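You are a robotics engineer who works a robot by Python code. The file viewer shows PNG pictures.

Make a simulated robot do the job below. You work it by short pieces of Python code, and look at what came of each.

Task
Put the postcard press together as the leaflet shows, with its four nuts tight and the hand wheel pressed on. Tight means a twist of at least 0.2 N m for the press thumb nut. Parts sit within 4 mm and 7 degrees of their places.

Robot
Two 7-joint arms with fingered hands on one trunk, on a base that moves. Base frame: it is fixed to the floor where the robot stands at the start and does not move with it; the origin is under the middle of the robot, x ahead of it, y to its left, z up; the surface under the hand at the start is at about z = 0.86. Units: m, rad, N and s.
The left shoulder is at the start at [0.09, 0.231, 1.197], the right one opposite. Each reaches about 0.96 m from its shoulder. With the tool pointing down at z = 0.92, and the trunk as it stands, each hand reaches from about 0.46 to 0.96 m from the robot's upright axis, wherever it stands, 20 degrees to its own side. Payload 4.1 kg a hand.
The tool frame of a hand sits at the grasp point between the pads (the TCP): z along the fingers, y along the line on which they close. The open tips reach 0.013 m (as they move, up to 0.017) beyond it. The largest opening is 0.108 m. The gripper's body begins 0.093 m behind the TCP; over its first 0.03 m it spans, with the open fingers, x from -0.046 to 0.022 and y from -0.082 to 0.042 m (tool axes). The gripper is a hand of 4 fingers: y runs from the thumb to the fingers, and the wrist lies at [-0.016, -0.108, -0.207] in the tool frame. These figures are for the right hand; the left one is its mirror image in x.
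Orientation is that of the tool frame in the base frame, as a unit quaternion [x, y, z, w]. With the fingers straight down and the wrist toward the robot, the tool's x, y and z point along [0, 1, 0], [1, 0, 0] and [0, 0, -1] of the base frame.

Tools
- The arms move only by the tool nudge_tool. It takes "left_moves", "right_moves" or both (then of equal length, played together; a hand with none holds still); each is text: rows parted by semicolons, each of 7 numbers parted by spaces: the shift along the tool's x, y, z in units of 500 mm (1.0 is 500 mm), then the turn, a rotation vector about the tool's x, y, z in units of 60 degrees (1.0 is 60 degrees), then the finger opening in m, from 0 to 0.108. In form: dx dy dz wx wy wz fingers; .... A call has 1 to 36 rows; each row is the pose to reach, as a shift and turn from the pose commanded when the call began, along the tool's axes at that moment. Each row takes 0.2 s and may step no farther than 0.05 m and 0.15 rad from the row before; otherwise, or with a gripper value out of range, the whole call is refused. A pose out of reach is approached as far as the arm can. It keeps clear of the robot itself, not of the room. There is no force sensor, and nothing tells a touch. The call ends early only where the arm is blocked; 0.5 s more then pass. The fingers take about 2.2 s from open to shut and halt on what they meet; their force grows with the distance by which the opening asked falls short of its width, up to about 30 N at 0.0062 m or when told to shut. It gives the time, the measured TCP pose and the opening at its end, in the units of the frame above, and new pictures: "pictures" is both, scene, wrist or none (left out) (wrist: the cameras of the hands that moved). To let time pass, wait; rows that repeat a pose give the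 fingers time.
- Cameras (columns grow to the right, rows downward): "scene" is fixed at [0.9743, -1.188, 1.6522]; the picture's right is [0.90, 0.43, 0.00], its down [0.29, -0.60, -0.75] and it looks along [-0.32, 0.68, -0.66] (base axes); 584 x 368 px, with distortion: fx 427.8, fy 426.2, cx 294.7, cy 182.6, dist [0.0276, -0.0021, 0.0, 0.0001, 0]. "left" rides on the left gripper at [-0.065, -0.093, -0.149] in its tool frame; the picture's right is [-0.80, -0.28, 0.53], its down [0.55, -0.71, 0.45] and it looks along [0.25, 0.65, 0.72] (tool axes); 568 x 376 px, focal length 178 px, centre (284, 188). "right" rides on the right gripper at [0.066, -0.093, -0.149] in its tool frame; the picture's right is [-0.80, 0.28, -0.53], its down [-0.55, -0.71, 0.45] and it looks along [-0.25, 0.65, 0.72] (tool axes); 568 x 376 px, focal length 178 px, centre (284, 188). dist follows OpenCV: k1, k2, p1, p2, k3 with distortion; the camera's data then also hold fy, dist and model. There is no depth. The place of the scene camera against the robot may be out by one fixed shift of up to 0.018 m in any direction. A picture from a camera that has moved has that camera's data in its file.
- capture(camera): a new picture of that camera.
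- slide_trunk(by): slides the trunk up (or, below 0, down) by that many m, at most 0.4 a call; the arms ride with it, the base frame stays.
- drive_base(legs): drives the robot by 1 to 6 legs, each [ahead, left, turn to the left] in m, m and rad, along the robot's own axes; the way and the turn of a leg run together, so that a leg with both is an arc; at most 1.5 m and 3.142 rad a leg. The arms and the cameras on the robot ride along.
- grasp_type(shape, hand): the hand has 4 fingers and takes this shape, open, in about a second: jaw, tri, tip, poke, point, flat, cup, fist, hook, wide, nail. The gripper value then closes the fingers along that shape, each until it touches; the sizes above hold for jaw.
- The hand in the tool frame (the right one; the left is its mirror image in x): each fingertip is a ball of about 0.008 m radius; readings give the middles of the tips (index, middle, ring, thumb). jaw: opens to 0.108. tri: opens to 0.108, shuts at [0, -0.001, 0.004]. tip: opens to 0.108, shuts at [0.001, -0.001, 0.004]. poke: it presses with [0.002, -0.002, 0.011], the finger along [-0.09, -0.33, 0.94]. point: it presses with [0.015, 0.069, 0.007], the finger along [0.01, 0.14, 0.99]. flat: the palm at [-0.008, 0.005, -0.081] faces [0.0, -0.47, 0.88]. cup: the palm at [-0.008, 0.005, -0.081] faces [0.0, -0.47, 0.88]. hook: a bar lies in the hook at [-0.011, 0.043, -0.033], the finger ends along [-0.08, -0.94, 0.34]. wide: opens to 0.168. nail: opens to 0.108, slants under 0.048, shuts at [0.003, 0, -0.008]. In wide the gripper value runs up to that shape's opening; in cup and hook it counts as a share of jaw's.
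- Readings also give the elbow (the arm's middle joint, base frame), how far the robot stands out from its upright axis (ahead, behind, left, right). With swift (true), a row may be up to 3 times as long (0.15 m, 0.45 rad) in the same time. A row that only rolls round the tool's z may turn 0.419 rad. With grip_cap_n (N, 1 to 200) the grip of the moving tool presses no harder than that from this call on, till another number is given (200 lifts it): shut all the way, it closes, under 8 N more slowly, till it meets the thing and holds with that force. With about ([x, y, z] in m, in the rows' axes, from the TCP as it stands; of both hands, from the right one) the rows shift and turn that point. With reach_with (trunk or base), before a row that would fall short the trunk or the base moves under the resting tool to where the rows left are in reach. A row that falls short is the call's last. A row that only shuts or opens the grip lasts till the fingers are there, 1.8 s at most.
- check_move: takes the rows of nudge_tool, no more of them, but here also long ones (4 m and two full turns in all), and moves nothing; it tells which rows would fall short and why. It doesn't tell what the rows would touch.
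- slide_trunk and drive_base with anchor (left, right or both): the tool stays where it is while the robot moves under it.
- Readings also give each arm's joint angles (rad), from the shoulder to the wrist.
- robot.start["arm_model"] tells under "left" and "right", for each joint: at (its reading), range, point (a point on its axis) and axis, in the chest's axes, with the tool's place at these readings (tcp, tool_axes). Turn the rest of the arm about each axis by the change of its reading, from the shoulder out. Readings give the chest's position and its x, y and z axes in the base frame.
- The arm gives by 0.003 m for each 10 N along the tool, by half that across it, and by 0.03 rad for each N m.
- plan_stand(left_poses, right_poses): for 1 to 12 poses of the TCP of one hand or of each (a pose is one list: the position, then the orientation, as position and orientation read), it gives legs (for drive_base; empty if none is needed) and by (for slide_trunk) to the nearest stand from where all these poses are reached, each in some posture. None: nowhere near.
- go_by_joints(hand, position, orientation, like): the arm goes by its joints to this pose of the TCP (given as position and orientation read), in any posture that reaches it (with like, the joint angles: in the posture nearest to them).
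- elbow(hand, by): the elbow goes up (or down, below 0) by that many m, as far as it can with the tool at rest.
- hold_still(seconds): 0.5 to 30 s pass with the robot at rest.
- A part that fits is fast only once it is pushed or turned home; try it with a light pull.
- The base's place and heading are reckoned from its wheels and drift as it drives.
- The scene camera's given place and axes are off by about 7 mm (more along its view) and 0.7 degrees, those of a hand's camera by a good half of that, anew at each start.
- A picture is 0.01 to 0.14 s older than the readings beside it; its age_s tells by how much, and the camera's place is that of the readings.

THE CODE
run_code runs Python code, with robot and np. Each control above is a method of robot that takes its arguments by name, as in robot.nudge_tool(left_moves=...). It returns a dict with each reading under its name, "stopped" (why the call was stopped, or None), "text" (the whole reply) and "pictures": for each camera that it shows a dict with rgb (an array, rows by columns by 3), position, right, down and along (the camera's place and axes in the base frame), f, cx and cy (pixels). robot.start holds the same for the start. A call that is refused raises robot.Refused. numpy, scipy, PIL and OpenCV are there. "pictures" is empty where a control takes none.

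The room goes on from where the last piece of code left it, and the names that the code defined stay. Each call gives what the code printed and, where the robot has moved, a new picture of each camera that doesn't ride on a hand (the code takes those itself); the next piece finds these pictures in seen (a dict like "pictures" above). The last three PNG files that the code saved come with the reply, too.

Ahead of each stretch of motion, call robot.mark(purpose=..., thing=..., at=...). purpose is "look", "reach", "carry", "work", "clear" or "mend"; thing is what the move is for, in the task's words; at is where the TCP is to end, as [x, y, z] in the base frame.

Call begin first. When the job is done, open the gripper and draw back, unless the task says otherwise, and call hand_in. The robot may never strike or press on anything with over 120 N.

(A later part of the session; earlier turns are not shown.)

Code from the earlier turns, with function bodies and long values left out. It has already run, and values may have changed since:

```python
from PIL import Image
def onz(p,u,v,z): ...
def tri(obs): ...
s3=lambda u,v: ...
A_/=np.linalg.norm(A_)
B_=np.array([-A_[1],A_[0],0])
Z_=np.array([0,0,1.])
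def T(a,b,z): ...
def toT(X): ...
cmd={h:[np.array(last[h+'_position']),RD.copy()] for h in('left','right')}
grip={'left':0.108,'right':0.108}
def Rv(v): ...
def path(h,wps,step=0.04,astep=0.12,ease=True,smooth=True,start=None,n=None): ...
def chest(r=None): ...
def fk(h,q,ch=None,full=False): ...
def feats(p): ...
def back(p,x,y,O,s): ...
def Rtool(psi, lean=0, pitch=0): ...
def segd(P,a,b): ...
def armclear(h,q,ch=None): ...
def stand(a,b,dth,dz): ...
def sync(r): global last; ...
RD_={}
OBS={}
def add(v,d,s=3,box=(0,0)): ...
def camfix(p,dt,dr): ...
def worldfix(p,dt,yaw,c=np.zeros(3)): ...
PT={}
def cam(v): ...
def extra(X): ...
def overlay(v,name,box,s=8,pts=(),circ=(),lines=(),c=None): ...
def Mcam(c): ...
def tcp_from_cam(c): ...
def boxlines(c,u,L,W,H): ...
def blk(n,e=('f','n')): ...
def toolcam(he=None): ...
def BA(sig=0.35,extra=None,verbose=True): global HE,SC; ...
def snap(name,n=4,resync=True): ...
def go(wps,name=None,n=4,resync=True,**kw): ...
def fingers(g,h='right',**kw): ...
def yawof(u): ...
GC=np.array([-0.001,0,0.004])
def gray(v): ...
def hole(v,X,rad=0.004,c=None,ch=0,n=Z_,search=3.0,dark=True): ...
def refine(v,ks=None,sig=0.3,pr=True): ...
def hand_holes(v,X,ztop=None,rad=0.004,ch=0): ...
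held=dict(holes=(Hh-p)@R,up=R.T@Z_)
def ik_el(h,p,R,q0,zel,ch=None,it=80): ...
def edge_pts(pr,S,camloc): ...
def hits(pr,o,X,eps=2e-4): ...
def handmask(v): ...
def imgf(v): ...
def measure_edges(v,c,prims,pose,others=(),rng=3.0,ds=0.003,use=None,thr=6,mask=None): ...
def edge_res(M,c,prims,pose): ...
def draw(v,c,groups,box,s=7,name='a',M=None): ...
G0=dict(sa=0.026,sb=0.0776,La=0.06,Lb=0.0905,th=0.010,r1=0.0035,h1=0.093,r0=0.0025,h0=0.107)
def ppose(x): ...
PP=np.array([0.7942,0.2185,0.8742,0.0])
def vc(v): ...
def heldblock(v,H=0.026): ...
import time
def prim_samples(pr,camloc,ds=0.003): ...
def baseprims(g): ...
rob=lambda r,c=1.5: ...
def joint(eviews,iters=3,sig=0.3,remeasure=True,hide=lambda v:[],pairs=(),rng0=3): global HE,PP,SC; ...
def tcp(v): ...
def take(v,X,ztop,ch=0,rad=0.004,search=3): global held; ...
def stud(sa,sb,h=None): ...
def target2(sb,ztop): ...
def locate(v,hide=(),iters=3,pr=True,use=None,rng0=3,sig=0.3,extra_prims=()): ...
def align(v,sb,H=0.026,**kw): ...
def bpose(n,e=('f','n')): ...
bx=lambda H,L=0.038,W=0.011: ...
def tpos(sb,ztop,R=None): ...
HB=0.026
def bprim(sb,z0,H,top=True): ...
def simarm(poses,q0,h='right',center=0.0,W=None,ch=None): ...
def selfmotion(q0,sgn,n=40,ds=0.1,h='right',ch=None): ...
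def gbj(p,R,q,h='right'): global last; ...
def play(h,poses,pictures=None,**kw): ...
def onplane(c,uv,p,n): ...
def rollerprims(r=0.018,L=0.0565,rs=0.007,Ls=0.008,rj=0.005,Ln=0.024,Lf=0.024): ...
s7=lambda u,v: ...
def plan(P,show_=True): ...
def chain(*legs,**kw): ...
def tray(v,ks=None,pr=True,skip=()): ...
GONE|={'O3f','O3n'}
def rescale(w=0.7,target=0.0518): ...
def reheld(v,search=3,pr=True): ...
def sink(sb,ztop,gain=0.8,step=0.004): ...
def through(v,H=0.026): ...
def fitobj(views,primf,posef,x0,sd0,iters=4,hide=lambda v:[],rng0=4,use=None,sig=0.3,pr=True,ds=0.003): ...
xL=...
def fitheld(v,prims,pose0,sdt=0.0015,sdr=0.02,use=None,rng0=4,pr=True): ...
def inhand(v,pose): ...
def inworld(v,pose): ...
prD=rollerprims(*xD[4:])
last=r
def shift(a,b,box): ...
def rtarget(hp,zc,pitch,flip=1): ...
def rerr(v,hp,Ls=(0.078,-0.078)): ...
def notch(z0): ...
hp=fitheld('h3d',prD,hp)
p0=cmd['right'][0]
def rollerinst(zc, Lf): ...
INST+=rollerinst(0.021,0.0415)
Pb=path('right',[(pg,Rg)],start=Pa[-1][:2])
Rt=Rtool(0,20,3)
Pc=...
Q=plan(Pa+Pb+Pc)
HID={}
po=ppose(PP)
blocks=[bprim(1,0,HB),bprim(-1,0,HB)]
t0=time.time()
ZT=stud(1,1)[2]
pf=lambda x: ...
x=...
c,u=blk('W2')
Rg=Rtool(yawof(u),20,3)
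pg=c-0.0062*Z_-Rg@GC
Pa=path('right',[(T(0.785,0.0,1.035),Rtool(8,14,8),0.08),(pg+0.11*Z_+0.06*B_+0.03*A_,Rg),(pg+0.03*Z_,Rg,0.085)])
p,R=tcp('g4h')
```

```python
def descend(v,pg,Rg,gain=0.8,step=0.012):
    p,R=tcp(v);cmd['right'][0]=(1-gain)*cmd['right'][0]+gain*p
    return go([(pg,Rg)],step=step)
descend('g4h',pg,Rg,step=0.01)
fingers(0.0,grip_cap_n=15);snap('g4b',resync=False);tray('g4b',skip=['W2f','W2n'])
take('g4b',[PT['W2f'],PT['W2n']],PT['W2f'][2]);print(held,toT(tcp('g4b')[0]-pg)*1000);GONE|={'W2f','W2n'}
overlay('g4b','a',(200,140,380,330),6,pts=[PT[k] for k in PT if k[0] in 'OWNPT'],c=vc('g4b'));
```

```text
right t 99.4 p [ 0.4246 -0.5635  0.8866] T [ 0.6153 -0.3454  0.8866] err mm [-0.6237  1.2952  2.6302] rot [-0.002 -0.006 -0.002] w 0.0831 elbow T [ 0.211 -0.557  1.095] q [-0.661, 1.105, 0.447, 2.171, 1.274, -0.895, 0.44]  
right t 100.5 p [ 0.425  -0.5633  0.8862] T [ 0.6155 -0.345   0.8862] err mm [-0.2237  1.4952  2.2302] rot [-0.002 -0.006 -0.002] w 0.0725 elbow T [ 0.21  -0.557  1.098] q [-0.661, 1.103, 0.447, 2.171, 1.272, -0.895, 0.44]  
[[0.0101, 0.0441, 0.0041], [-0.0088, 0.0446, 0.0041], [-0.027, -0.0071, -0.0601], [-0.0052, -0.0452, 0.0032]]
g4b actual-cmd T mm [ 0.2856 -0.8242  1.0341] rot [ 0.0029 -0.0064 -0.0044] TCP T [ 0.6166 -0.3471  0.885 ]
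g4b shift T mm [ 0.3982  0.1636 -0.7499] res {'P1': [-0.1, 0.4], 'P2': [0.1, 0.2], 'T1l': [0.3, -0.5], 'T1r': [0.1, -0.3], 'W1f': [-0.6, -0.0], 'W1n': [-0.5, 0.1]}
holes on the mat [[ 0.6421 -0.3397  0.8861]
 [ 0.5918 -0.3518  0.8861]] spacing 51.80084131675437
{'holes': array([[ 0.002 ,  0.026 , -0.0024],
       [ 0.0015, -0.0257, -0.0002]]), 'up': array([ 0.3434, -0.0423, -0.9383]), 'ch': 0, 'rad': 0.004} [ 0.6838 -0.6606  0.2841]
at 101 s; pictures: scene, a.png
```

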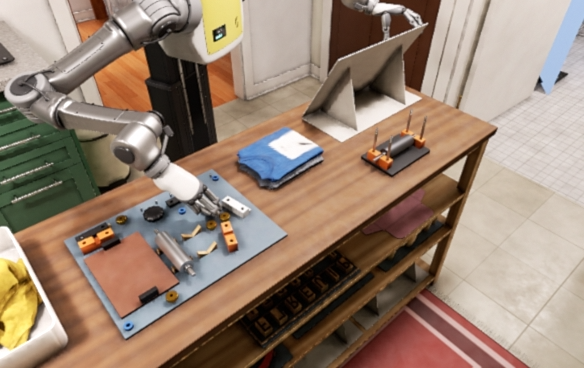

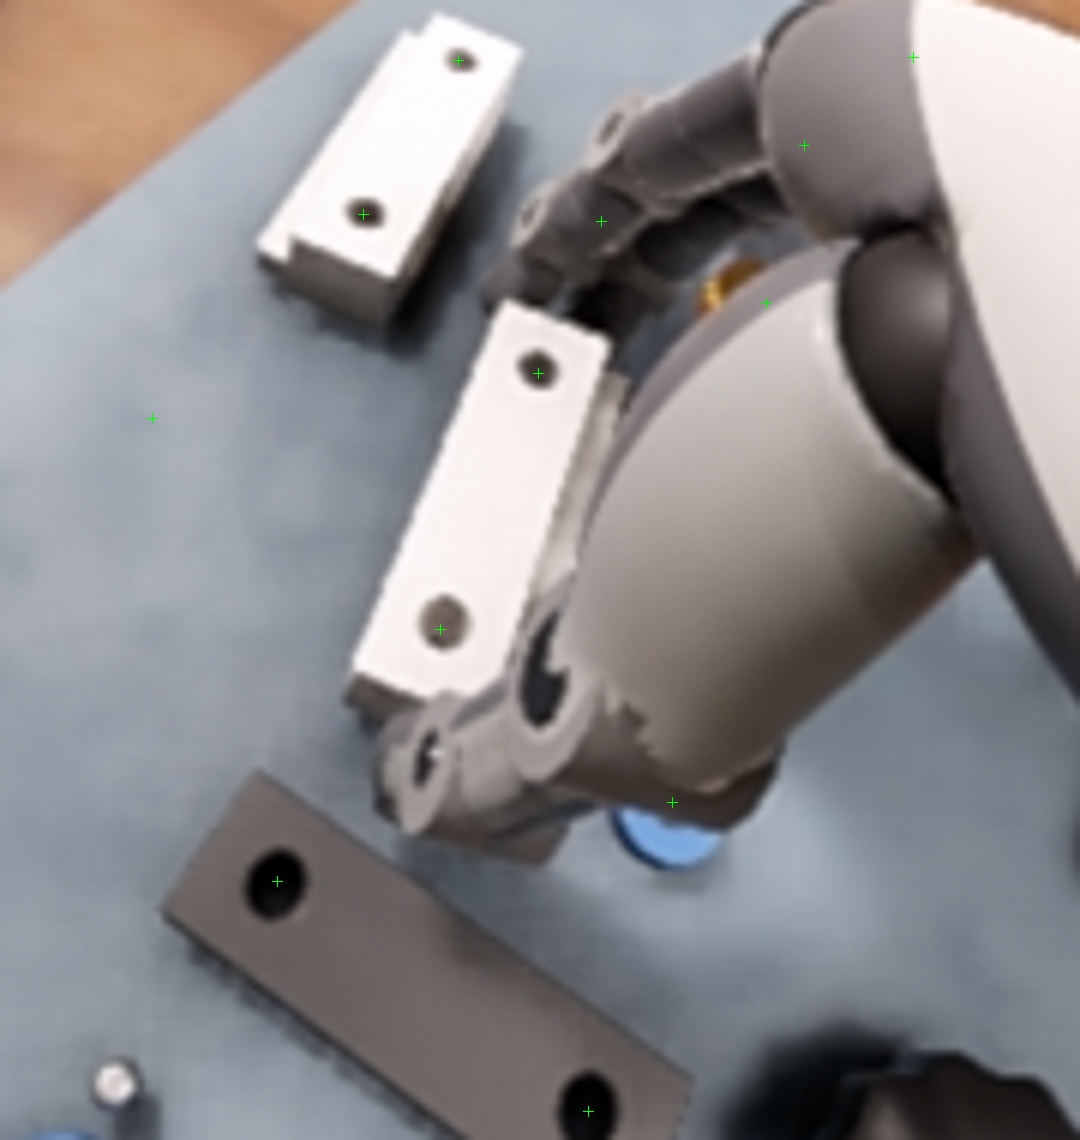

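```python
print('leaf corner',toT(tri([(vc('S'),*s3(1016,180)),(vc('R2'),*s3(70,30))])[0]) ,toT(onplane(vc('S'),s3(1016,180),T(0.589,0,0),A_)),toT(onplane(vc('S'),s3(1016,180),1.128*Z_,Z_)),toT(onplane(vc('S'),s3(1283,69),1.128*Z_,Z_)))
r=RD_['h1c'][0];p,R,pts,ax=fk('right',r['right_joint angles'],chest(r),True)
overlay('S2','a',(220,10,450,140),7,c=vc('S2'),circ=[(pts[3],0.06),(pts[4],0.06),(pts[5],0.05),((pts[4]+pts[5])/2,0.05),(pts[4]*.25+pts[5]*.75,0.05)],lines=[pts[2:7],[T(0.44,0.128,0.865),T(0.589,0.128,1.128),T(0.589,0.565,1.128)]]);
```

```text
leaf corner [0.5799 0.1556 1.0987] [0.589  0.1531 1.1175] [0.6045 0.1365 1.128 ] [0.5985 0.5506 1.128 ]
at 101 s; pictures: a.png
```

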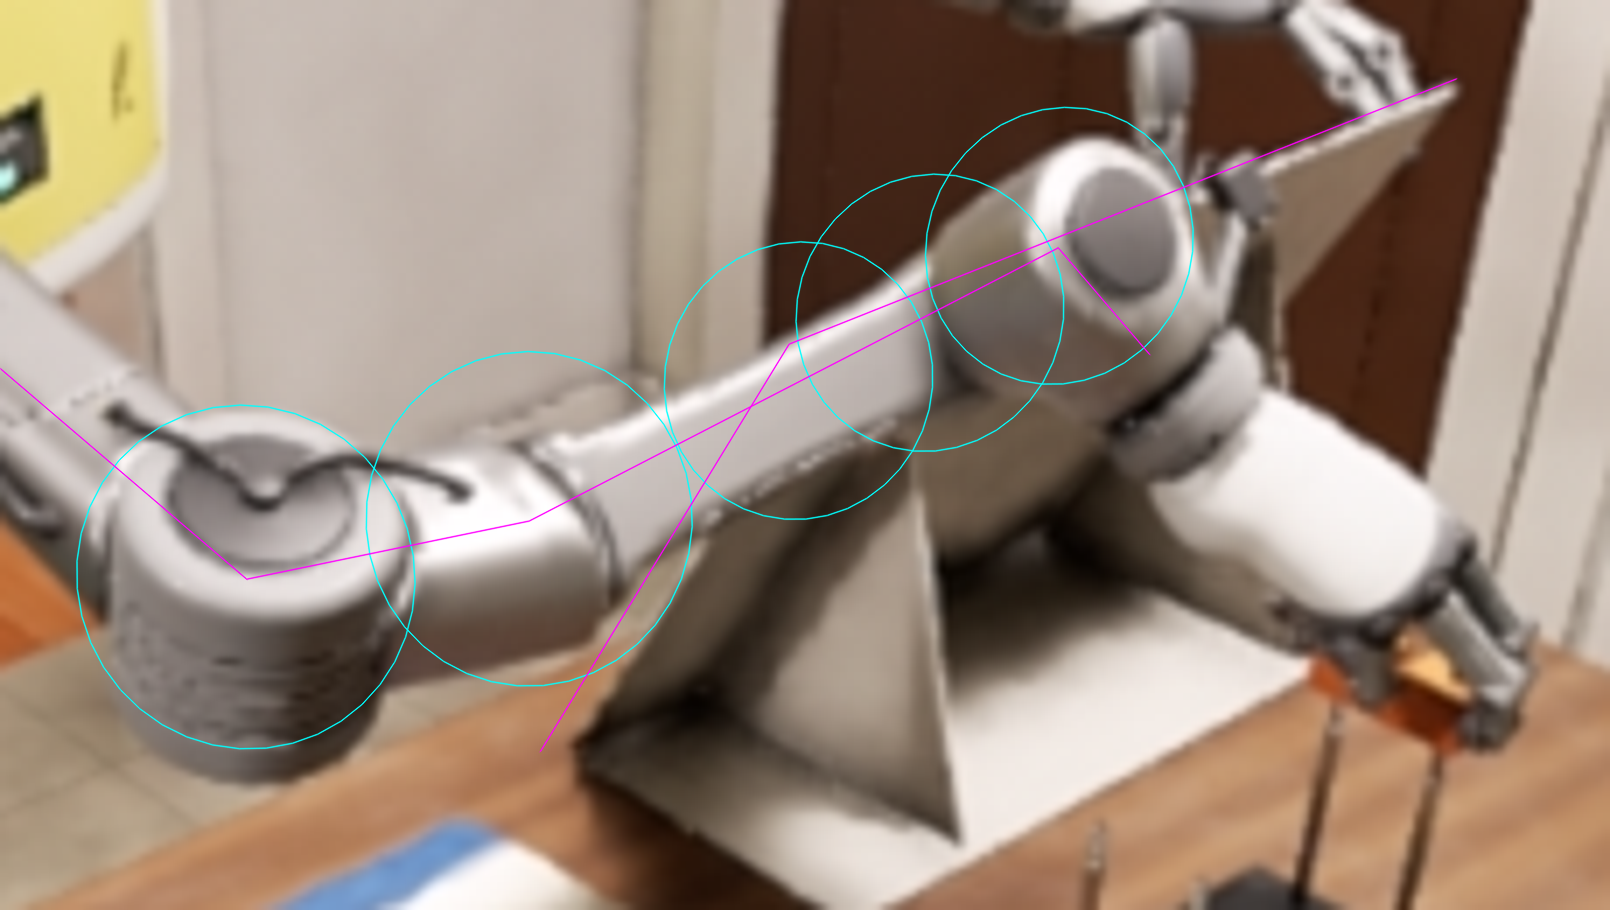

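```python
LEAF=np.array([T(0.45+(0.598-0.45)*v,b,0.865+(1.126-0.865)*v) for v in np.linspace(0,1,20) for b in np.linspace(0.136,0.565,30)])
def armclear(h,q,ch=None):
    p,R,pts,ax=fk(h,q,ch,True);sx=1 if h=='right' else -1
    return min(segd(LEAF,pts[2],pts[3])-0.06,segd(LEAF,pts[3],pts[4])-0.05,segd(LEAF,pts[4],pts[5])-0.035,segd(LEAF,pts[5],0.75*pts[5]+0.25*pts[4])-0.048,segd(LEAF,pts[5],p+R@[0,-0.02,-0.09])-0.048,np.linalg.norm(LEAF-(p+R@[sx*0.066,-0.093,-0.149]),axis=1).min()-0.025)
HW=0.0195
def carry2(v,sb,H,name,lift=0.07,via=None):
    cmd['right'][0]=0.5*(cmd['right'][0]+tcp(v)[0])
    pt,Rt=target2(sb,ZT+H+0.011);zc=pt[2]+0.02
    w=[(cmd['right'][0]+lift*Z_,)]+(via if via is not None else [(T(0.72,-0.15,1.02),Rt)])+[(T(0.79,0.03,zc),Rt),(np.r_[pt[:2],zc]-0.025*B_,Rt),(pt+0.008*Z_,Rt),(pt,Rt)]
    P=path('right',w);Q=plan(P+path('right',[(pt-0.09*Z_,Rt)],start=(pt,Rt)))
    assert min(armclear('right',q) for q in Q)>0.02
    play('right',P);snap(name,resync=False);c0=cmd['right'][0].copy();align(name,sb,H);print('true-cmd',toT(cmd['right'][0]-c0)*1000,'clear',armclear('right',last['right_joint angles']))
robot.mark(purpose='carry',thing='white guide for the left side',at=T(0.792,0.297,0.915).tolist())
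carry2('g4b',1,HW,'h4a')
draw('h4a',vc('h4a'),[(baseprims(G0)+INST,ppose(PP),(0,255,0)),(*heldblock('h4a',HW),(0,255,255))],(220,170,440,376),5,'a');
```

```text
rows 25 err 0.0 end q [ 1.04  0.41 -0.96  1.37  0.5  -1.28  1.6 ] min margin [0.45 0.81 1.6  0.22 1.48 0.51 1.4 ] j6 -1.5 -0.92 j2max 1.42 elbow end [ 0.56 -0.1   1.06] min elbow z 1.062 leaf 0.026
right t 106.1 p [ 0.8451 -0.0463  1.0083] T [0.7925 0.2972 1.0083] err mm [ 1.6295  0.2316 -1.2042] rot [ 0.001  0.004 -0.002] w 0.0697 elbow T [ 0.582 -0.101  1.099] q [1.143, 0.443, -0.876, 1.468, 0.588, -1.45, 1.567]  
h4a actual-cmd T mm [ 2.5132 -2.3614 -3.1077] rot [-0.0026 -0.0019 -0.001 ] TCP T [0.7936 0.294  1.0064]
h4a shift T mm [-0.22  1.57  0.54] rot [-0.  -0.3  0.2] sd [0.25 0.35 0.49] n 321 med 0.24
 slip mm [0.07 0.39 0.24] rad [ 0.011 -0.    -0.006] res [ 0.04 -0.03 -0.03  0.03]
 top-stud [ 2.51 -0.36 27.52] bottom-stud [ 2.38 -0.41  8.02]
 top-stud [ 2.78 -0.83 27.86] bottom-stud [ 2.65 -0.87  8.36]
true-cmd [ 2.2681 -0.7381 -2.5851] clear 0.034763267302195866
at 106 s; pictures: scene, a.png
```

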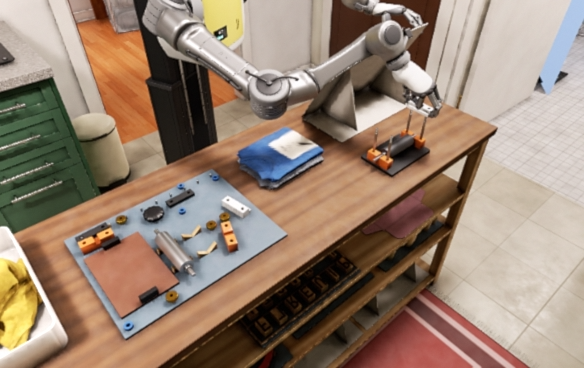

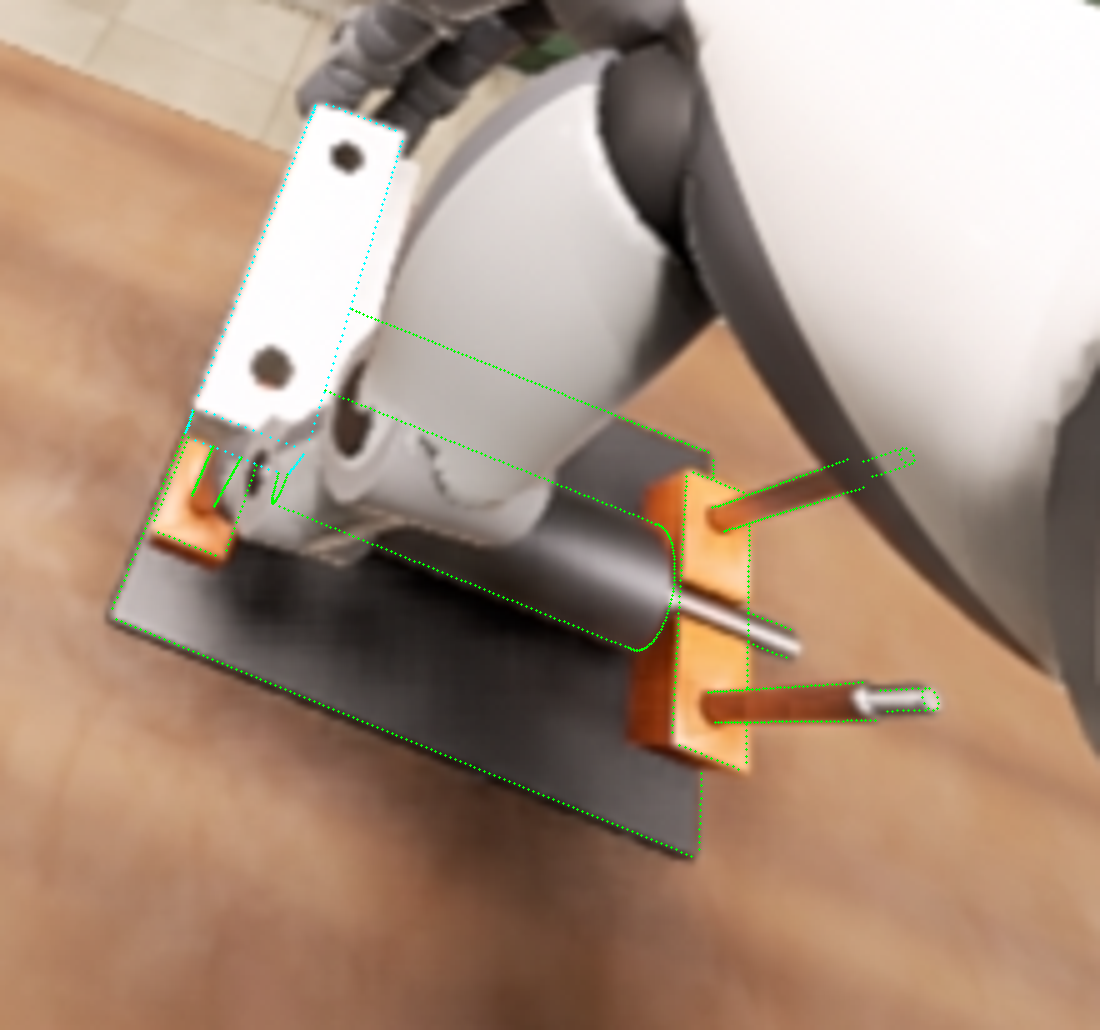

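```python
def err2(v,sb,H):
    p,R=tcp(v);Rp=ppose(PP)[1]
    return np.array([Rp.T@(p+R@h-H*R@held['up']-stud(sa,sb)) for h,sa in zip(held['holes'],(1,-1))])
def enter(sb,H,name,tol=0.0011):
    sink(sb,ZT+H+0.0015,step=0.003);snap(name+'b',resync=False);align(name+'b',sb,H);e=err2(name+'b',sb,H)
    if np.linalg.norm(e[:,:2],axis=1).max()>tol: print('not yet');return False
    sink(sb,ZT+min(H-0.024,-0.003),gain=0.6,step=0.005);snap(name+'c',resync=False);through(name+'c',H);return True
enter(1,HW,'h4')
```

```text
right t 107.2 p [ 0.8427 -0.0442  1.0013] T [0.7894 0.2982 1.0013] err mm [-0.867   2.6493  1.0731] rot [ 0.004  0.004 -0.001] w 0.0699 elbow T [ 0.579 -0.101  1.096] q [1.129, 0.442, -0.881, 1.475, 0.576, -1.447, 1.574]  
h4b actual-cmd T mm [-0.8419 -0.1812 -0.7452] rot [ 0.0006 -0.0001  0.0012] TCP T [0.7904 0.2959 0.9995]
h4b shift T mm [ 0.21 -0.61  0.21] rot [-0.1  0.1  0.3] sd [0.24 0.35 0.49] n 293 med 0.22
 slip mm [0.12 0.13 0.18] rad [ 0.007 -0.    -0.008] res [ 0.03 -0.01 -0.02  0.01]
 top-stud [-0.45 -0.63 20.5 ] bottom-stud [-0.49 -0.66  1.  ]
 top-stud [-0.18 -1.12 20.61] bottom-stud [-0.22 -1.16  1.11]
not yet
at 107 s; pictures: scene
```

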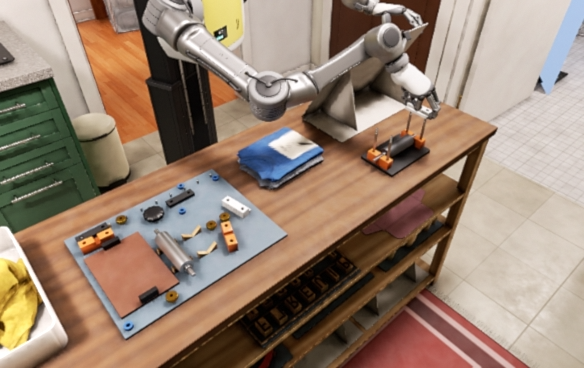

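```python
def sink(sb,ztop,gain=0.8,step=0.004,yaw=0.7):
    p0,R0c=cmd['right'];u=ppose(PP)[1].T@R0c@(held['holes'][0]-held['holes'][1]);R=Rv([0,0,-yaw*np.arctan2(u[1],u[0])])@R0c
    p,R=tpos(sb,ztop,R);xy=p0[:2]+gain*(p[:2]-p0[:2]);n=max(2,int(np.ceil((p0[2]-p[2])/step)))
    return play('right',[(np.r_[xy,z],R,grip['right']) for z in np.linspace(p0[2],p[2],n+1)[1:]])
sink(1,ZT-0.004,gain=0.8,step=0.004);snap('h4c',resync=False);through('h4c',HW)
```

```text
right t 109.1 p [ 0.8441 -0.045   0.9783] T [0.791  0.298  0.9783] err mm [0.9149 1.7742 3.1654] rot [-0.001  0.003 -0.003] w 0.0689 elbow T [ 0.576 -0.101  1.086] q [1.107, 0.431, -0.911, 1.45, 0.552, -1.407, 1.595]  
h4c actual-cmd T mm [ 0.2044 -1.0176  0.749 ] rot [-0.0016  0.0013 -0.0031] TCP T [0.7911 0.295  0.9759]
h4c shift T mm [ 0.36  1.69 -0.14] rot [ 0.2 -0.3  0.2] sd [0.22 0.3  0.43] n 272 med 0.16
top over plate mm 105.8
at 109 s; pictures: scene, a.png
```

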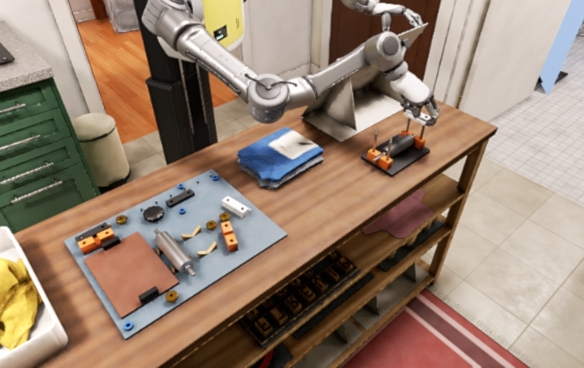

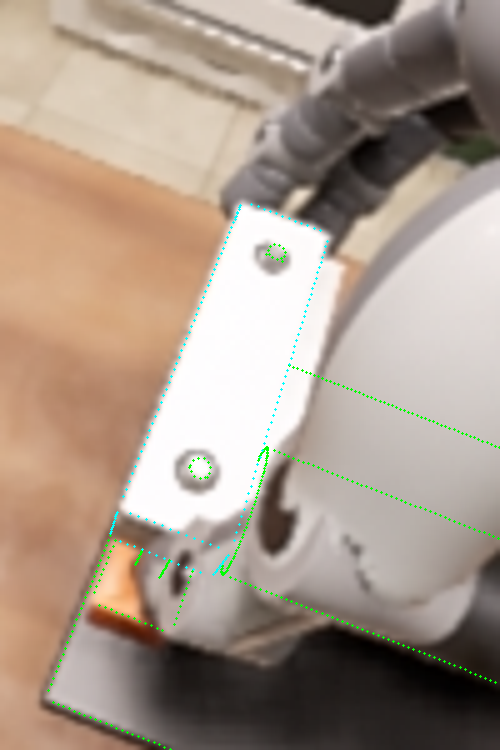

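```python
HB=0.0263
def seat(sb,z0,H,thing,name,op=0.094,zup=1.02):
    p,R=tpos(sb,PP[2]+z0+H+0.0007);p0=cmd['right'][0];p[:2]=0.5*(p[:2]+p0[:2])
    go([(p,R)],step=0.016)
    robot.mark(purpose='clear',thing=thing,at=np.r_[p[:2],zup].tolist())
    fingers(op);INST.append(bprim(sb,z0,H));snap(name,resync=False,n=2)
    return np.r_[p[:2],zup]
pu=seat(1,HB,HW,'white guide for the left side','s4')
c,u=blk('W1');Rg=Rtool(yawof(u),20,2);pg=c-0.0062*Z_-Rg@GC+0.0005*B_
Pa=path('right',[(pu,),(T(0.79,0.2,1.035),),(T(0.78,0.0,1.035),Rtool(6,20,2)),(pg+0.11*Z_+0.06*B_+0.02*A_,Rg),(pg+0.03*Z_,Rg,0.09)]);plan(Pa)
robot.mark(purpose='reach',thing='white guide for the right side',at=pg.tolist())
play('right',Pa);snap('g5h',resync=False);tray('g5h');p,R=tcp('g5h');print(toT(p-cmd['right'][0])*1000)
locate('s4')
Image.fromarray(np.hstack([draw('s4',vc('s4'),[(baseprims(G0)+INST,ppose(PP),(0,255,0))],(220,140,400,350),4,None),overlay('g5h',None,(190,140,390,350),4,pts=[PT[k] for k in PT if k[0] in 'OWNPT' and k not in GONE],lines=boxlines(c,u,0.076,0.022,0.02),c=vc('g5h'))])).save('a.png')
```

```text
right t 110.8 p [ 0.8415 -0.0449  0.9198] T [0.7886 0.2971 0.9198] err mm [-2.1713  1.5776  3.3751] rot [-0.001 -0.002  0.   ] w 0.0696 elbow T [ 0.559 -0.102  1.053] q [1.031, 0.4, -0.942, 1.398, 0.475, -1.318, 1.604]  
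right t 112.3 p [ 0.8439 -0.0464  0.9176] T [0.7914 0.2966 0.9176] err mm [0.2287 0.0776 1.1751] rot [0.    0.004 0.001] w 0.0936 elbow T [ 0.559 -0.102  1.053] q [1.031, 0.4, -0.942, 1.395, 0.478, -1.314, 1.602]  
[[0.0097, 0.0544, 0.0043], [-0.0091, 0.055, 0.0042], [-0.027, -0.0081, -0.0607], [-0.0062, -0.0551, 0.0027]]
s4 actual-cmd T mm [-0.3668 -1.2736  0.4716] rot [-0.      0.001  -0.0004] TCP T [0.7909 0.2952 0.9169]
rows 21 err 0.0 end q [-0.49  1.33  0.23  2.14  1.18 -0.78  0.73] min margin [0.66 0.81 1.64 0.29 1.66 0.47 1.41] j6 -1.54 -0.78 j2max 1.47 elbow end [ 0.29 -0.55  1.14] min elbow z 1.063 leaf 0.026
right t 117.7 p [ 0.5007 -0.5344  0.915 ] T [ 0.6732 -0.2881  0.915 ] err mm [-3.2753  0.7325  1.0065] rot [0.001 0.001 0.006] w 0.0913 elbow T [ 0.291 -0.558  1.14 ] q [-0.494, 1.318, 0.25, 2.161, 1.175, -0.803, 0.738]  
g5h actual-cmd T mm [-2.139  -1.6116 -0.7624] rot [0.0022 0.0004 0.0068] TCP T [ 0.6744 -0.2891  0.9132]
g5h shift T mm [ 0.4621  0.2343 -0.3582] res {'N2': [0.1, 0.1], 'P1': [0.0, -0.1], 'W1f': [0.0, -0.0], 'W1n': [-0.2, 0.0]}
[-1.6769 -1.3773 -1.1206]
s4 shift T mm [ 0.62  0.55 -0.97] rot [ 0.4 -0.4 -0.1] sd [0.2  0.16 0.39] n 249 med 0.23
at 118 s; pictures: scene, a.png
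```

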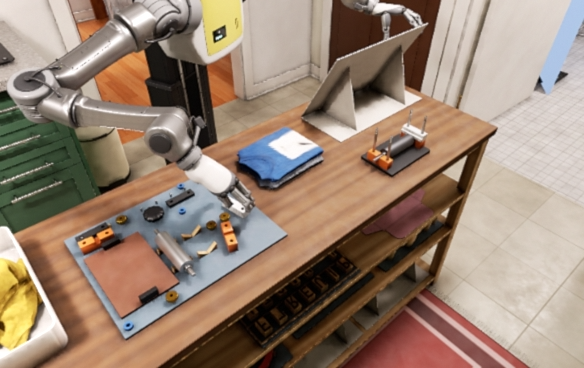

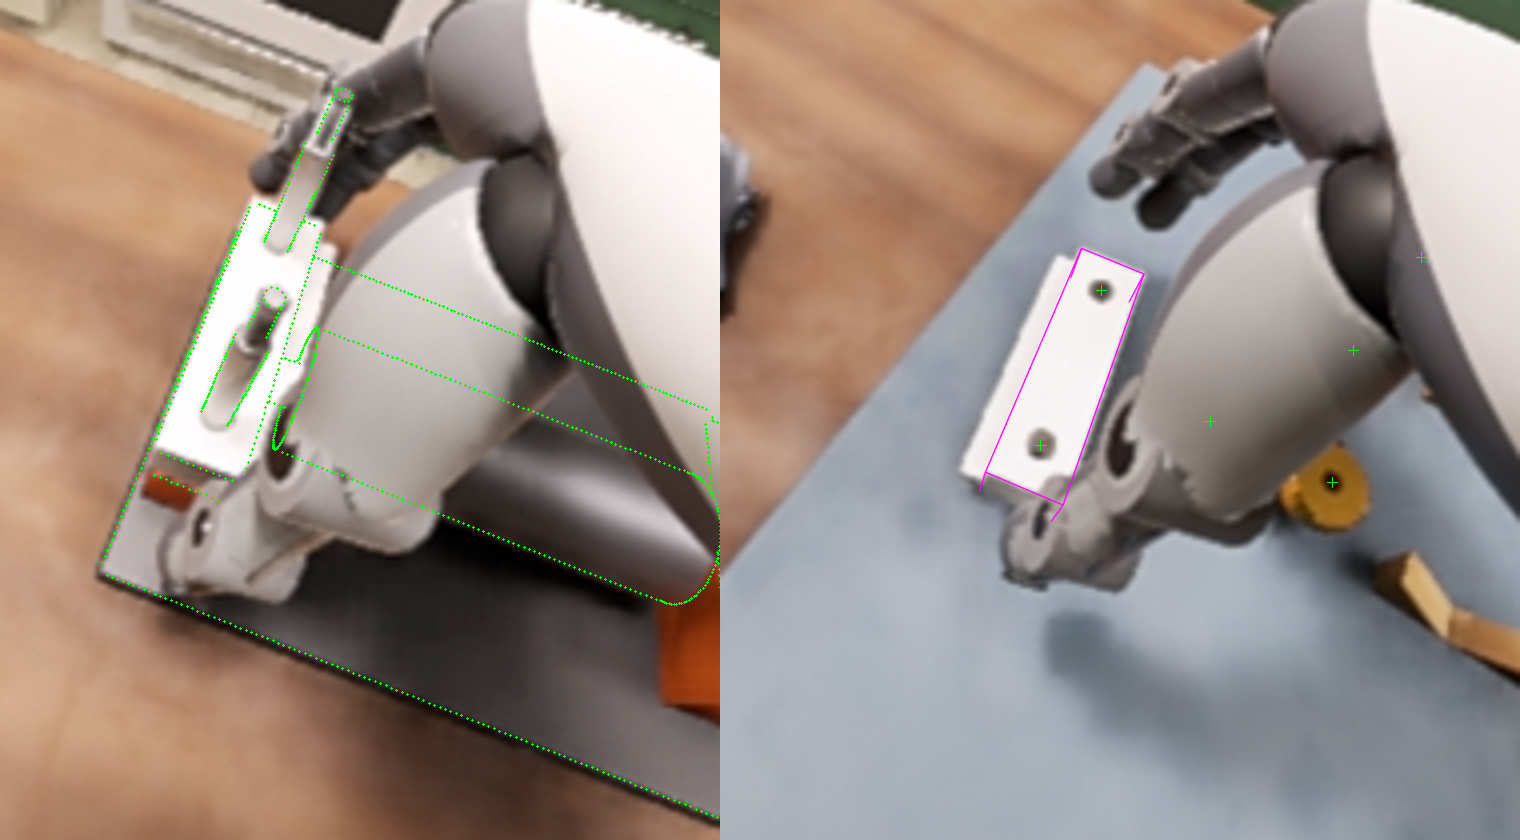

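```python
descend('g5h',pg,Rg,step=0.01)
fingers(0.0,grip_cap_n=15);snap('g5b',resync=False);tray('g5b',skip=['W1f','W1n'])
take('g5b',[PT['W1f'],PT['W1n']],PT['W1f'][2]);print(held,toT(tcp('g5b')[0]-pg)*1000);GONE|={'W1f','W1n'}
assert 0.066<last['right_width']<0.076
robot.mark(purpose='carry',thing='white guide for the right side',at=T(0.792,0.141,0.915).tolist())
carry2('g5b',-1,HW,'h5a')
draw('h5a',vc('h5a'),[(baseprims(G0)+INST,ppose(PP),(0,255,0)),(*heldblock('h5a',HW),(0,255,255))],(90,150,340,330),6,'a');
```

```text
right t 119.2 p [ 0.5051 -0.5328  0.8858] T [ 0.6766 -0.2849  0.8858] err mm [1.1247 2.3325 1.8065] rot [ 0.003 -0.002  0.003] w 0.0908 elbow T [ 0.293 -0.554  1.119] q [-0.445, 1.279, 0.157, 2.126, 1.117, -0.777, 0.728]  
right t 120.5 p [ 0.5051 -0.5328  0.8858] T [ 0.6766 -0.2849  0.8858] err mm [1.1247 2.3325 1.8065] rot [ 0.    -0.002  0.003] w 0.0731 elbow T [ 0.293 -0.554  1.119] q [-0.445, 1.279, 0.157, 2.126, 1.115, -0.777, 0.728]  
[[0.0094, 0.0425, 0.004], [-0.0094, 0.0434, 0.0042], [-0.0281, -0.0077, -0.0605], [-0.0056, -0.0463, 0.0032]]
g5b actual-cmd T mm [0.9804 1.8837 1.1641] rot [ 0.0043 -0.002   0.0053] TCP T [ 0.6775 -0.2856  0.8852]
g5b shift T mm [-0.1765 -0.573   0.1212] res {'N2': [0.0, 0.0]}
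holes on the mat [[ 0.7024 -0.2815  0.8861]
 [ 0.6513 -0.2924  0.8861]] spacing 52.23748596793837
{'holes': array([[-0.0002,  0.0254, -0.0017],
       [-0.0005, -0.0268, -0.0002]]), 'up': array([ 0.3456, -0.0299, -0.9379]), 'ch': 0, 'rad': 0.004} [0.8039 1.3107 1.2854]
rows 20 err 0.0 end q [ 0.82  0.72 -0.84  1.75  0.53 -1.31  1.54] min margin [0.66 1.12 1.73 0.24 1.63 0.53 1.46] j6 -1.48 -0.79 j2max 1.45 elbow end [ 0.55 -0.25  1.04] min elbow z 1.042 leaf 0.076
right t 124.9 p [ 0.7839 -0.1885  1.0128] T [0.7936 0.1424 1.0128] err mm [0.6794 0.0905 2.2639] rot [ 0.002 -0.003  0.   ] w 0.0695 elbow T [ 0.578 -0.249  1.084] q [0.932, 0.771, -0.761, 1.85, 0.66, -1.471, 1.538]  
h5a actual-cmd T mm [ 1.277  -1.3364  0.6785] rot [ 0.0021 -0.002   0.0003] TCP T [0.7943 0.1407 1.0112]
h5a shift T mm [ 0.79 -0.48 -0.86] rot [-0.2  0.  -0.2] sd [0.28 0.29 0.43] n 386 med 0.25
 slip mm [-0.17  0.71 -0.48] rad [-0.     0.     0.001] res [-0.01  0.01 -0.01  0.01]
 top-stud [ 2.62 -2.18 30.73] bottom-stud [ 2.66 -2.15 11.23]
 top-stud [ 2.88 -2.17 30.63] bottom-stud [ 2.92 -2.13 11.13]
true-cmd [ 2.0384 -1.8352 -0.1902] clear 0.09264066929331743
at 125 s; pictures: scene, a.png
```

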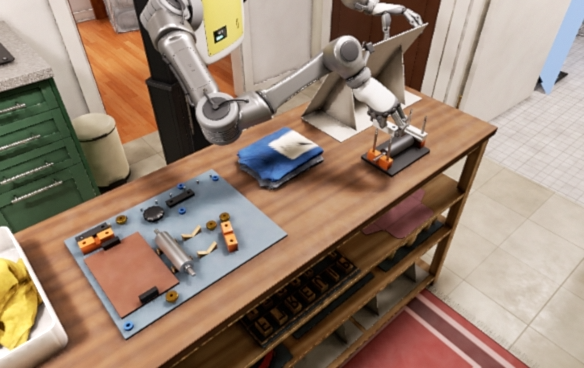

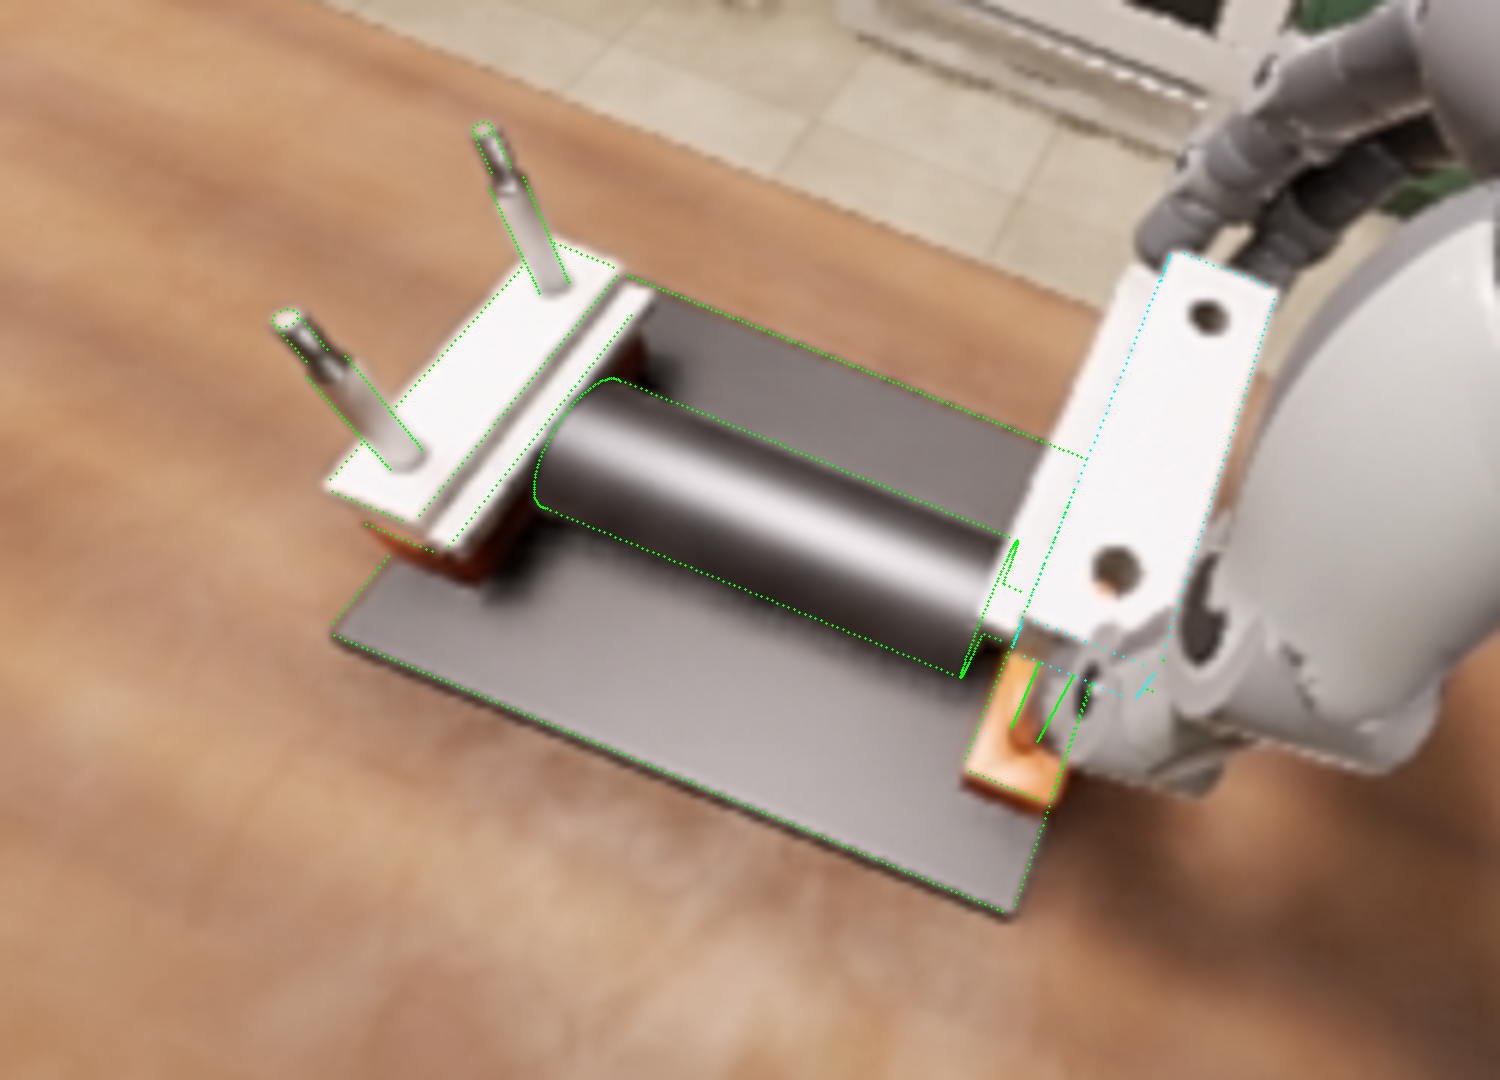

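```python
def ledge(sb): return ('box',[0,sb*(G0['sb']-0.015),HB+0.0095],np.array([0.038,0.004,0.0035]),'top')
INST.append(ledge(1))
held['ch']=2;align('h5a',-1,HW)
enter(-1,HW,'h5',tol=0.0013)
```

```text
h5a shift T mm [ 0.8  -0.33 -0.7 ] rot [-0.2  0.  -0.2] sd [0.28 0.28 0.41] n 417 med 0.25
 slip mm [-0.15  0.57 -0.57] rad [-0.004  0.     0.   ] res [-0.02  0.02  0.   -0.  ]
 top-stud [ 2.48 -2.08 31.06] bottom-stud [ 2.58 -2.04 11.56]
 top-stud [ 2.74 -2.02 30.79] bottom-stud [ 2.84 -1.99 11.29]
right t 126.2 p [ 0.7818 -0.1848  1.0034] T [0.7902 0.145  1.0034] err mm [-1.2812  3.8257  2.8293] rot [ 0.001 -0.001 -0.001] w 0.07 elbow T [ 0.575 -0.245  1.081] q [0.92, 0.763, -0.77, 1.852, 0.641, -1.464, 1.545]  
h5b actual-cmd T mm [-0.6594  2.079   1.1474] rot [ 0.0009 -0.0003  0.0013] TCP T [0.7922 0.144  1.0017]
h5b shift T mm [-0.24 -0.93 -0.5 ] rot [-0.5  0.2  0.1] sd [0.29 0.29 0.42] n 381 med 0.22
 slip mm [-0.14  0.72 -0.46] rad [ 0. -0. -0.] res [-0.01  0.01 -0.01  0.01]
 top-stud [-0.47  0.77 21.55] bottom-stud [-0.44  0.83  2.05]
 top-stud [-0.2   0.66 21.47] bottom-stud [-0.17  0.71  1.97]
right t 127.9 p [ 0.7816 -0.1847  0.977 ] T [0.7899 0.145  0.977 ] err mm [-1.0318  3.0335  1.8232] rot [-0. -0. -0.] w 0.0697 elbow T [ 0.57  -0.251  1.062] q [0.881, 0.749, -0.785, 1.838, 0.599, -1.429, 1.546]  
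h5c actual-cmd T mm [-1.2942  1.4138  0.8647] rot [-0.0003 -0.0006 -0.0005] TCP T [0.7908 0.144  0.976 ]
h5c shift T mm [ 0.93 -1.39 -0.72] rot [-0.1  0.2 -0.2] sd [0.24 0.25 0.34] n 402 med 0.19
top over plate mm 104.9
at 128 s; pictures: scene, a.png
```

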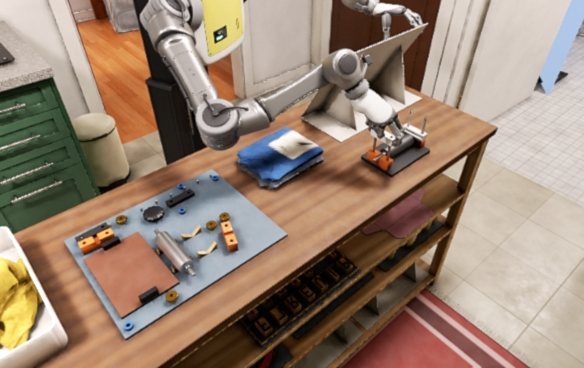

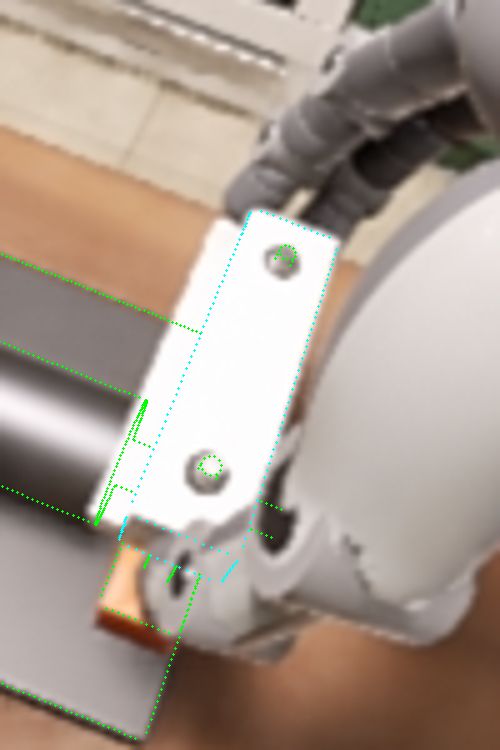

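```python
pu=seat(-1,HB,HW,'white guide for the right side','s5');INST.append(ledge(-1))
go([(pu-0.01*B_,)],'u5',resync=False,step=0.035);locate('u5');cmd['right']=list(tcp('u5'))
draw('u5',vc('u5'),[(baseprims(G0)+INST,ppose(PP),(0,255,0))],(90,170,330,340),6,'b');
def bedprims(La,Lb,th,hl,hw,hh,hoff):
    return [('box',[0,0,-th/2],np.array([La,Lb,th/2]),'top')]+[('box',[s*(La-hoff-hw),0,hh/2],np.array([hw,hl,hh/2])) for s in(-1,1)]
print(toT(tri([(vc('S'),*s7(580,500)),(vc('R2'),*s3(712,985))])[0]),[toT(onz(vc('S'),*s7(*u),0.872)) for u in[(580,500),(868,850),(466,1098),(200,700)]])
print([toT(onz(vc('S'),*s7(*u),0.889)) for u in[(586,953),(700,883),(716,905),(603,977),(327,605),(436,541),(452,560),(342,622)]])
```

```text
right t 129.6 p [ 0.7808 -0.1862  0.9199] T [0.7898 0.1433 0.9199] err mm [-1.6554  1.6289  2.9356] rot [-0.001 -0.001 -0.   ] w 0.0696 elbow T [ 0.557 -0.253  1.039] q [0.81, 0.723, -0.834, 1.784, 0.513, -1.326, 1.555]  
right t 131.3 p [ 0.7818 -0.1864  0.9184] T [0.7908 0.1435 0.9184] err mm [-0.6554  1.4289  1.4356] rot [ 0.001 -0.     0.   ] w 0.0935 elbow T [ 0.554 -0.254  1.036] q [0.808, 0.721, -0.836, 1.784, 0.513, -1.328, 1.557]  
[[0.01, 0.0559, 0.0045], [-0.0092, 0.0549, 0.0044], [-0.027, -0.008, -0.0598], [-0.0061, -0.0548, 0.0028]]
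s5 actual-cmd T mm [-0.4927  0.1215 -0.543 ] rot [ 0.0021 -0.0011  0.0013] TCP T [0.7915 0.1426 0.9164]
right t 132.7 p [ 0.7767 -0.1944  1.0213] T [0.7893 0.1341 1.0213] err mm [-1.7367  2.5859  1.3   ] rot [ 0.001 -0.     0.   ] w 0.0935 elbow T [ 0.579 -0.257  1.089] q [0.925, 0.791, -0.744, 1.881, 0.674, -1.491, 1.536]  
u5 actual-cmd T mm [ 0.0595 -1.0719 -0.2709] rot [ 0.0001 -0.001   0.0002] TCP T [0.792  0.1314 1.0197]
u5 shift T mm [-1.18  0.91 -0.72] rot [-0.5 -0.2 -0.1] sd [0.25 0.25 0.33] n 550 med 0.21
[ 0.5898 -0.5164  0.8729] [array([ 0.5893, -0.5157,  0.872 ]), array([ 0.7861, -0.5126,  0.872 ]), array([ 0.7878, -0.6433,  0.872 ]), array([ 0.5921, -0.6477,  0.872 ])]
[array([ 0.7776, -0.5977,  0.889 ]), array([ 0.7768, -0.5608,  0.889 ]), array([ 0.7872, -0.5608,  0.889 ]), array([ 0.7886, -0.5975,  0.889 ]), array([ 0.5966, -0.6028,  0.889 ]), array([ 0.5927, -0.5642,  0.889 ]), array([ 0.6043, -0.5637,  0.889 ]), array([ 0.6069, -0.6019,  0.889 ])]
at 133 s; pictures: scene, b.png
```

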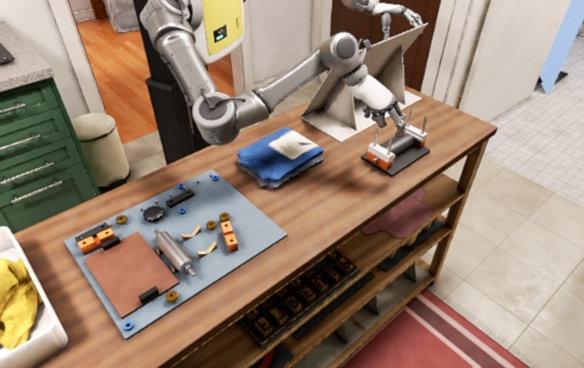

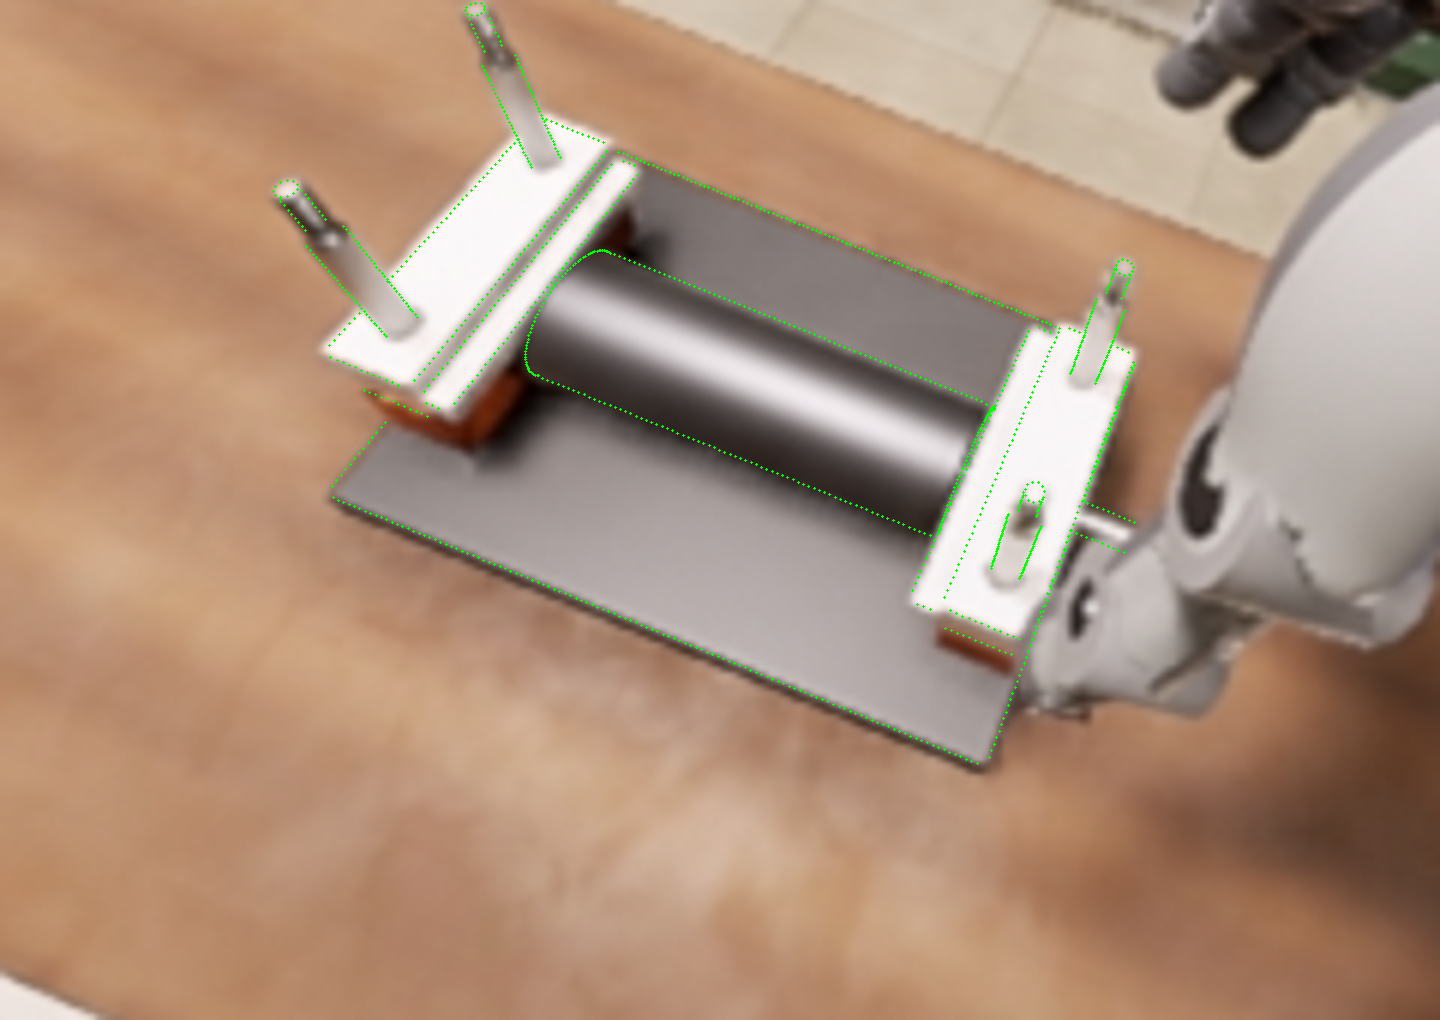

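```python
hideL=lambda v:[(rollerprims(*xL[4:]),ppose(xL[:4])),(bx(0.0263),bpose('O4',('l','r'))),([('cyl',[0,0,-0.007],2,0.012,0.007)],(PT['N4'],np.eye(3)))]
xB=fitobj(['S','R2','R3','g3h','g2i'],lambda x:bedprims(*x[4:]),lambda x:ppose(x[:4]),[0.689,-0.580,0.8722,0.012,0.0985,0.0655,0.005,0.019,0.005,0.018,0.001],np.array([.003,.003,.001,.01,.002,.002,.0001,.002,.001,.003,.001]),hide=hideL,rng0=2.5)
print(xB)
prB=bedprims(*xB[4:])
Image.fromarray(np.hstack([draw('S',vc('S'),[(prB,ppose(xB[:4]),(0,255,0))],(75,222,190,330),8,None),draw('R3',vc('R3'),[(prB,ppose(xB[:4]),(0,255,0))],(335,268,450,376),8,None)])).save('a.png')
```

```text
sd [0.12 0.14 0.24 1.13 0.15 0.14 0.1  0.3  0.19 0.51 0.32] {'S': (252, 0.15), 'R2': (174, 0.18), 'R3': (119, 0.42), 'g3h': (84, 0.11), 'g2i': (13, 0.37)}
[ 0.6896 -0.5806  0.8736  0.0154  0.0996  0.0658  0.005   0.0193  0.0052  0.0167  0.0006]
at 133 s; pictures: a.png
```

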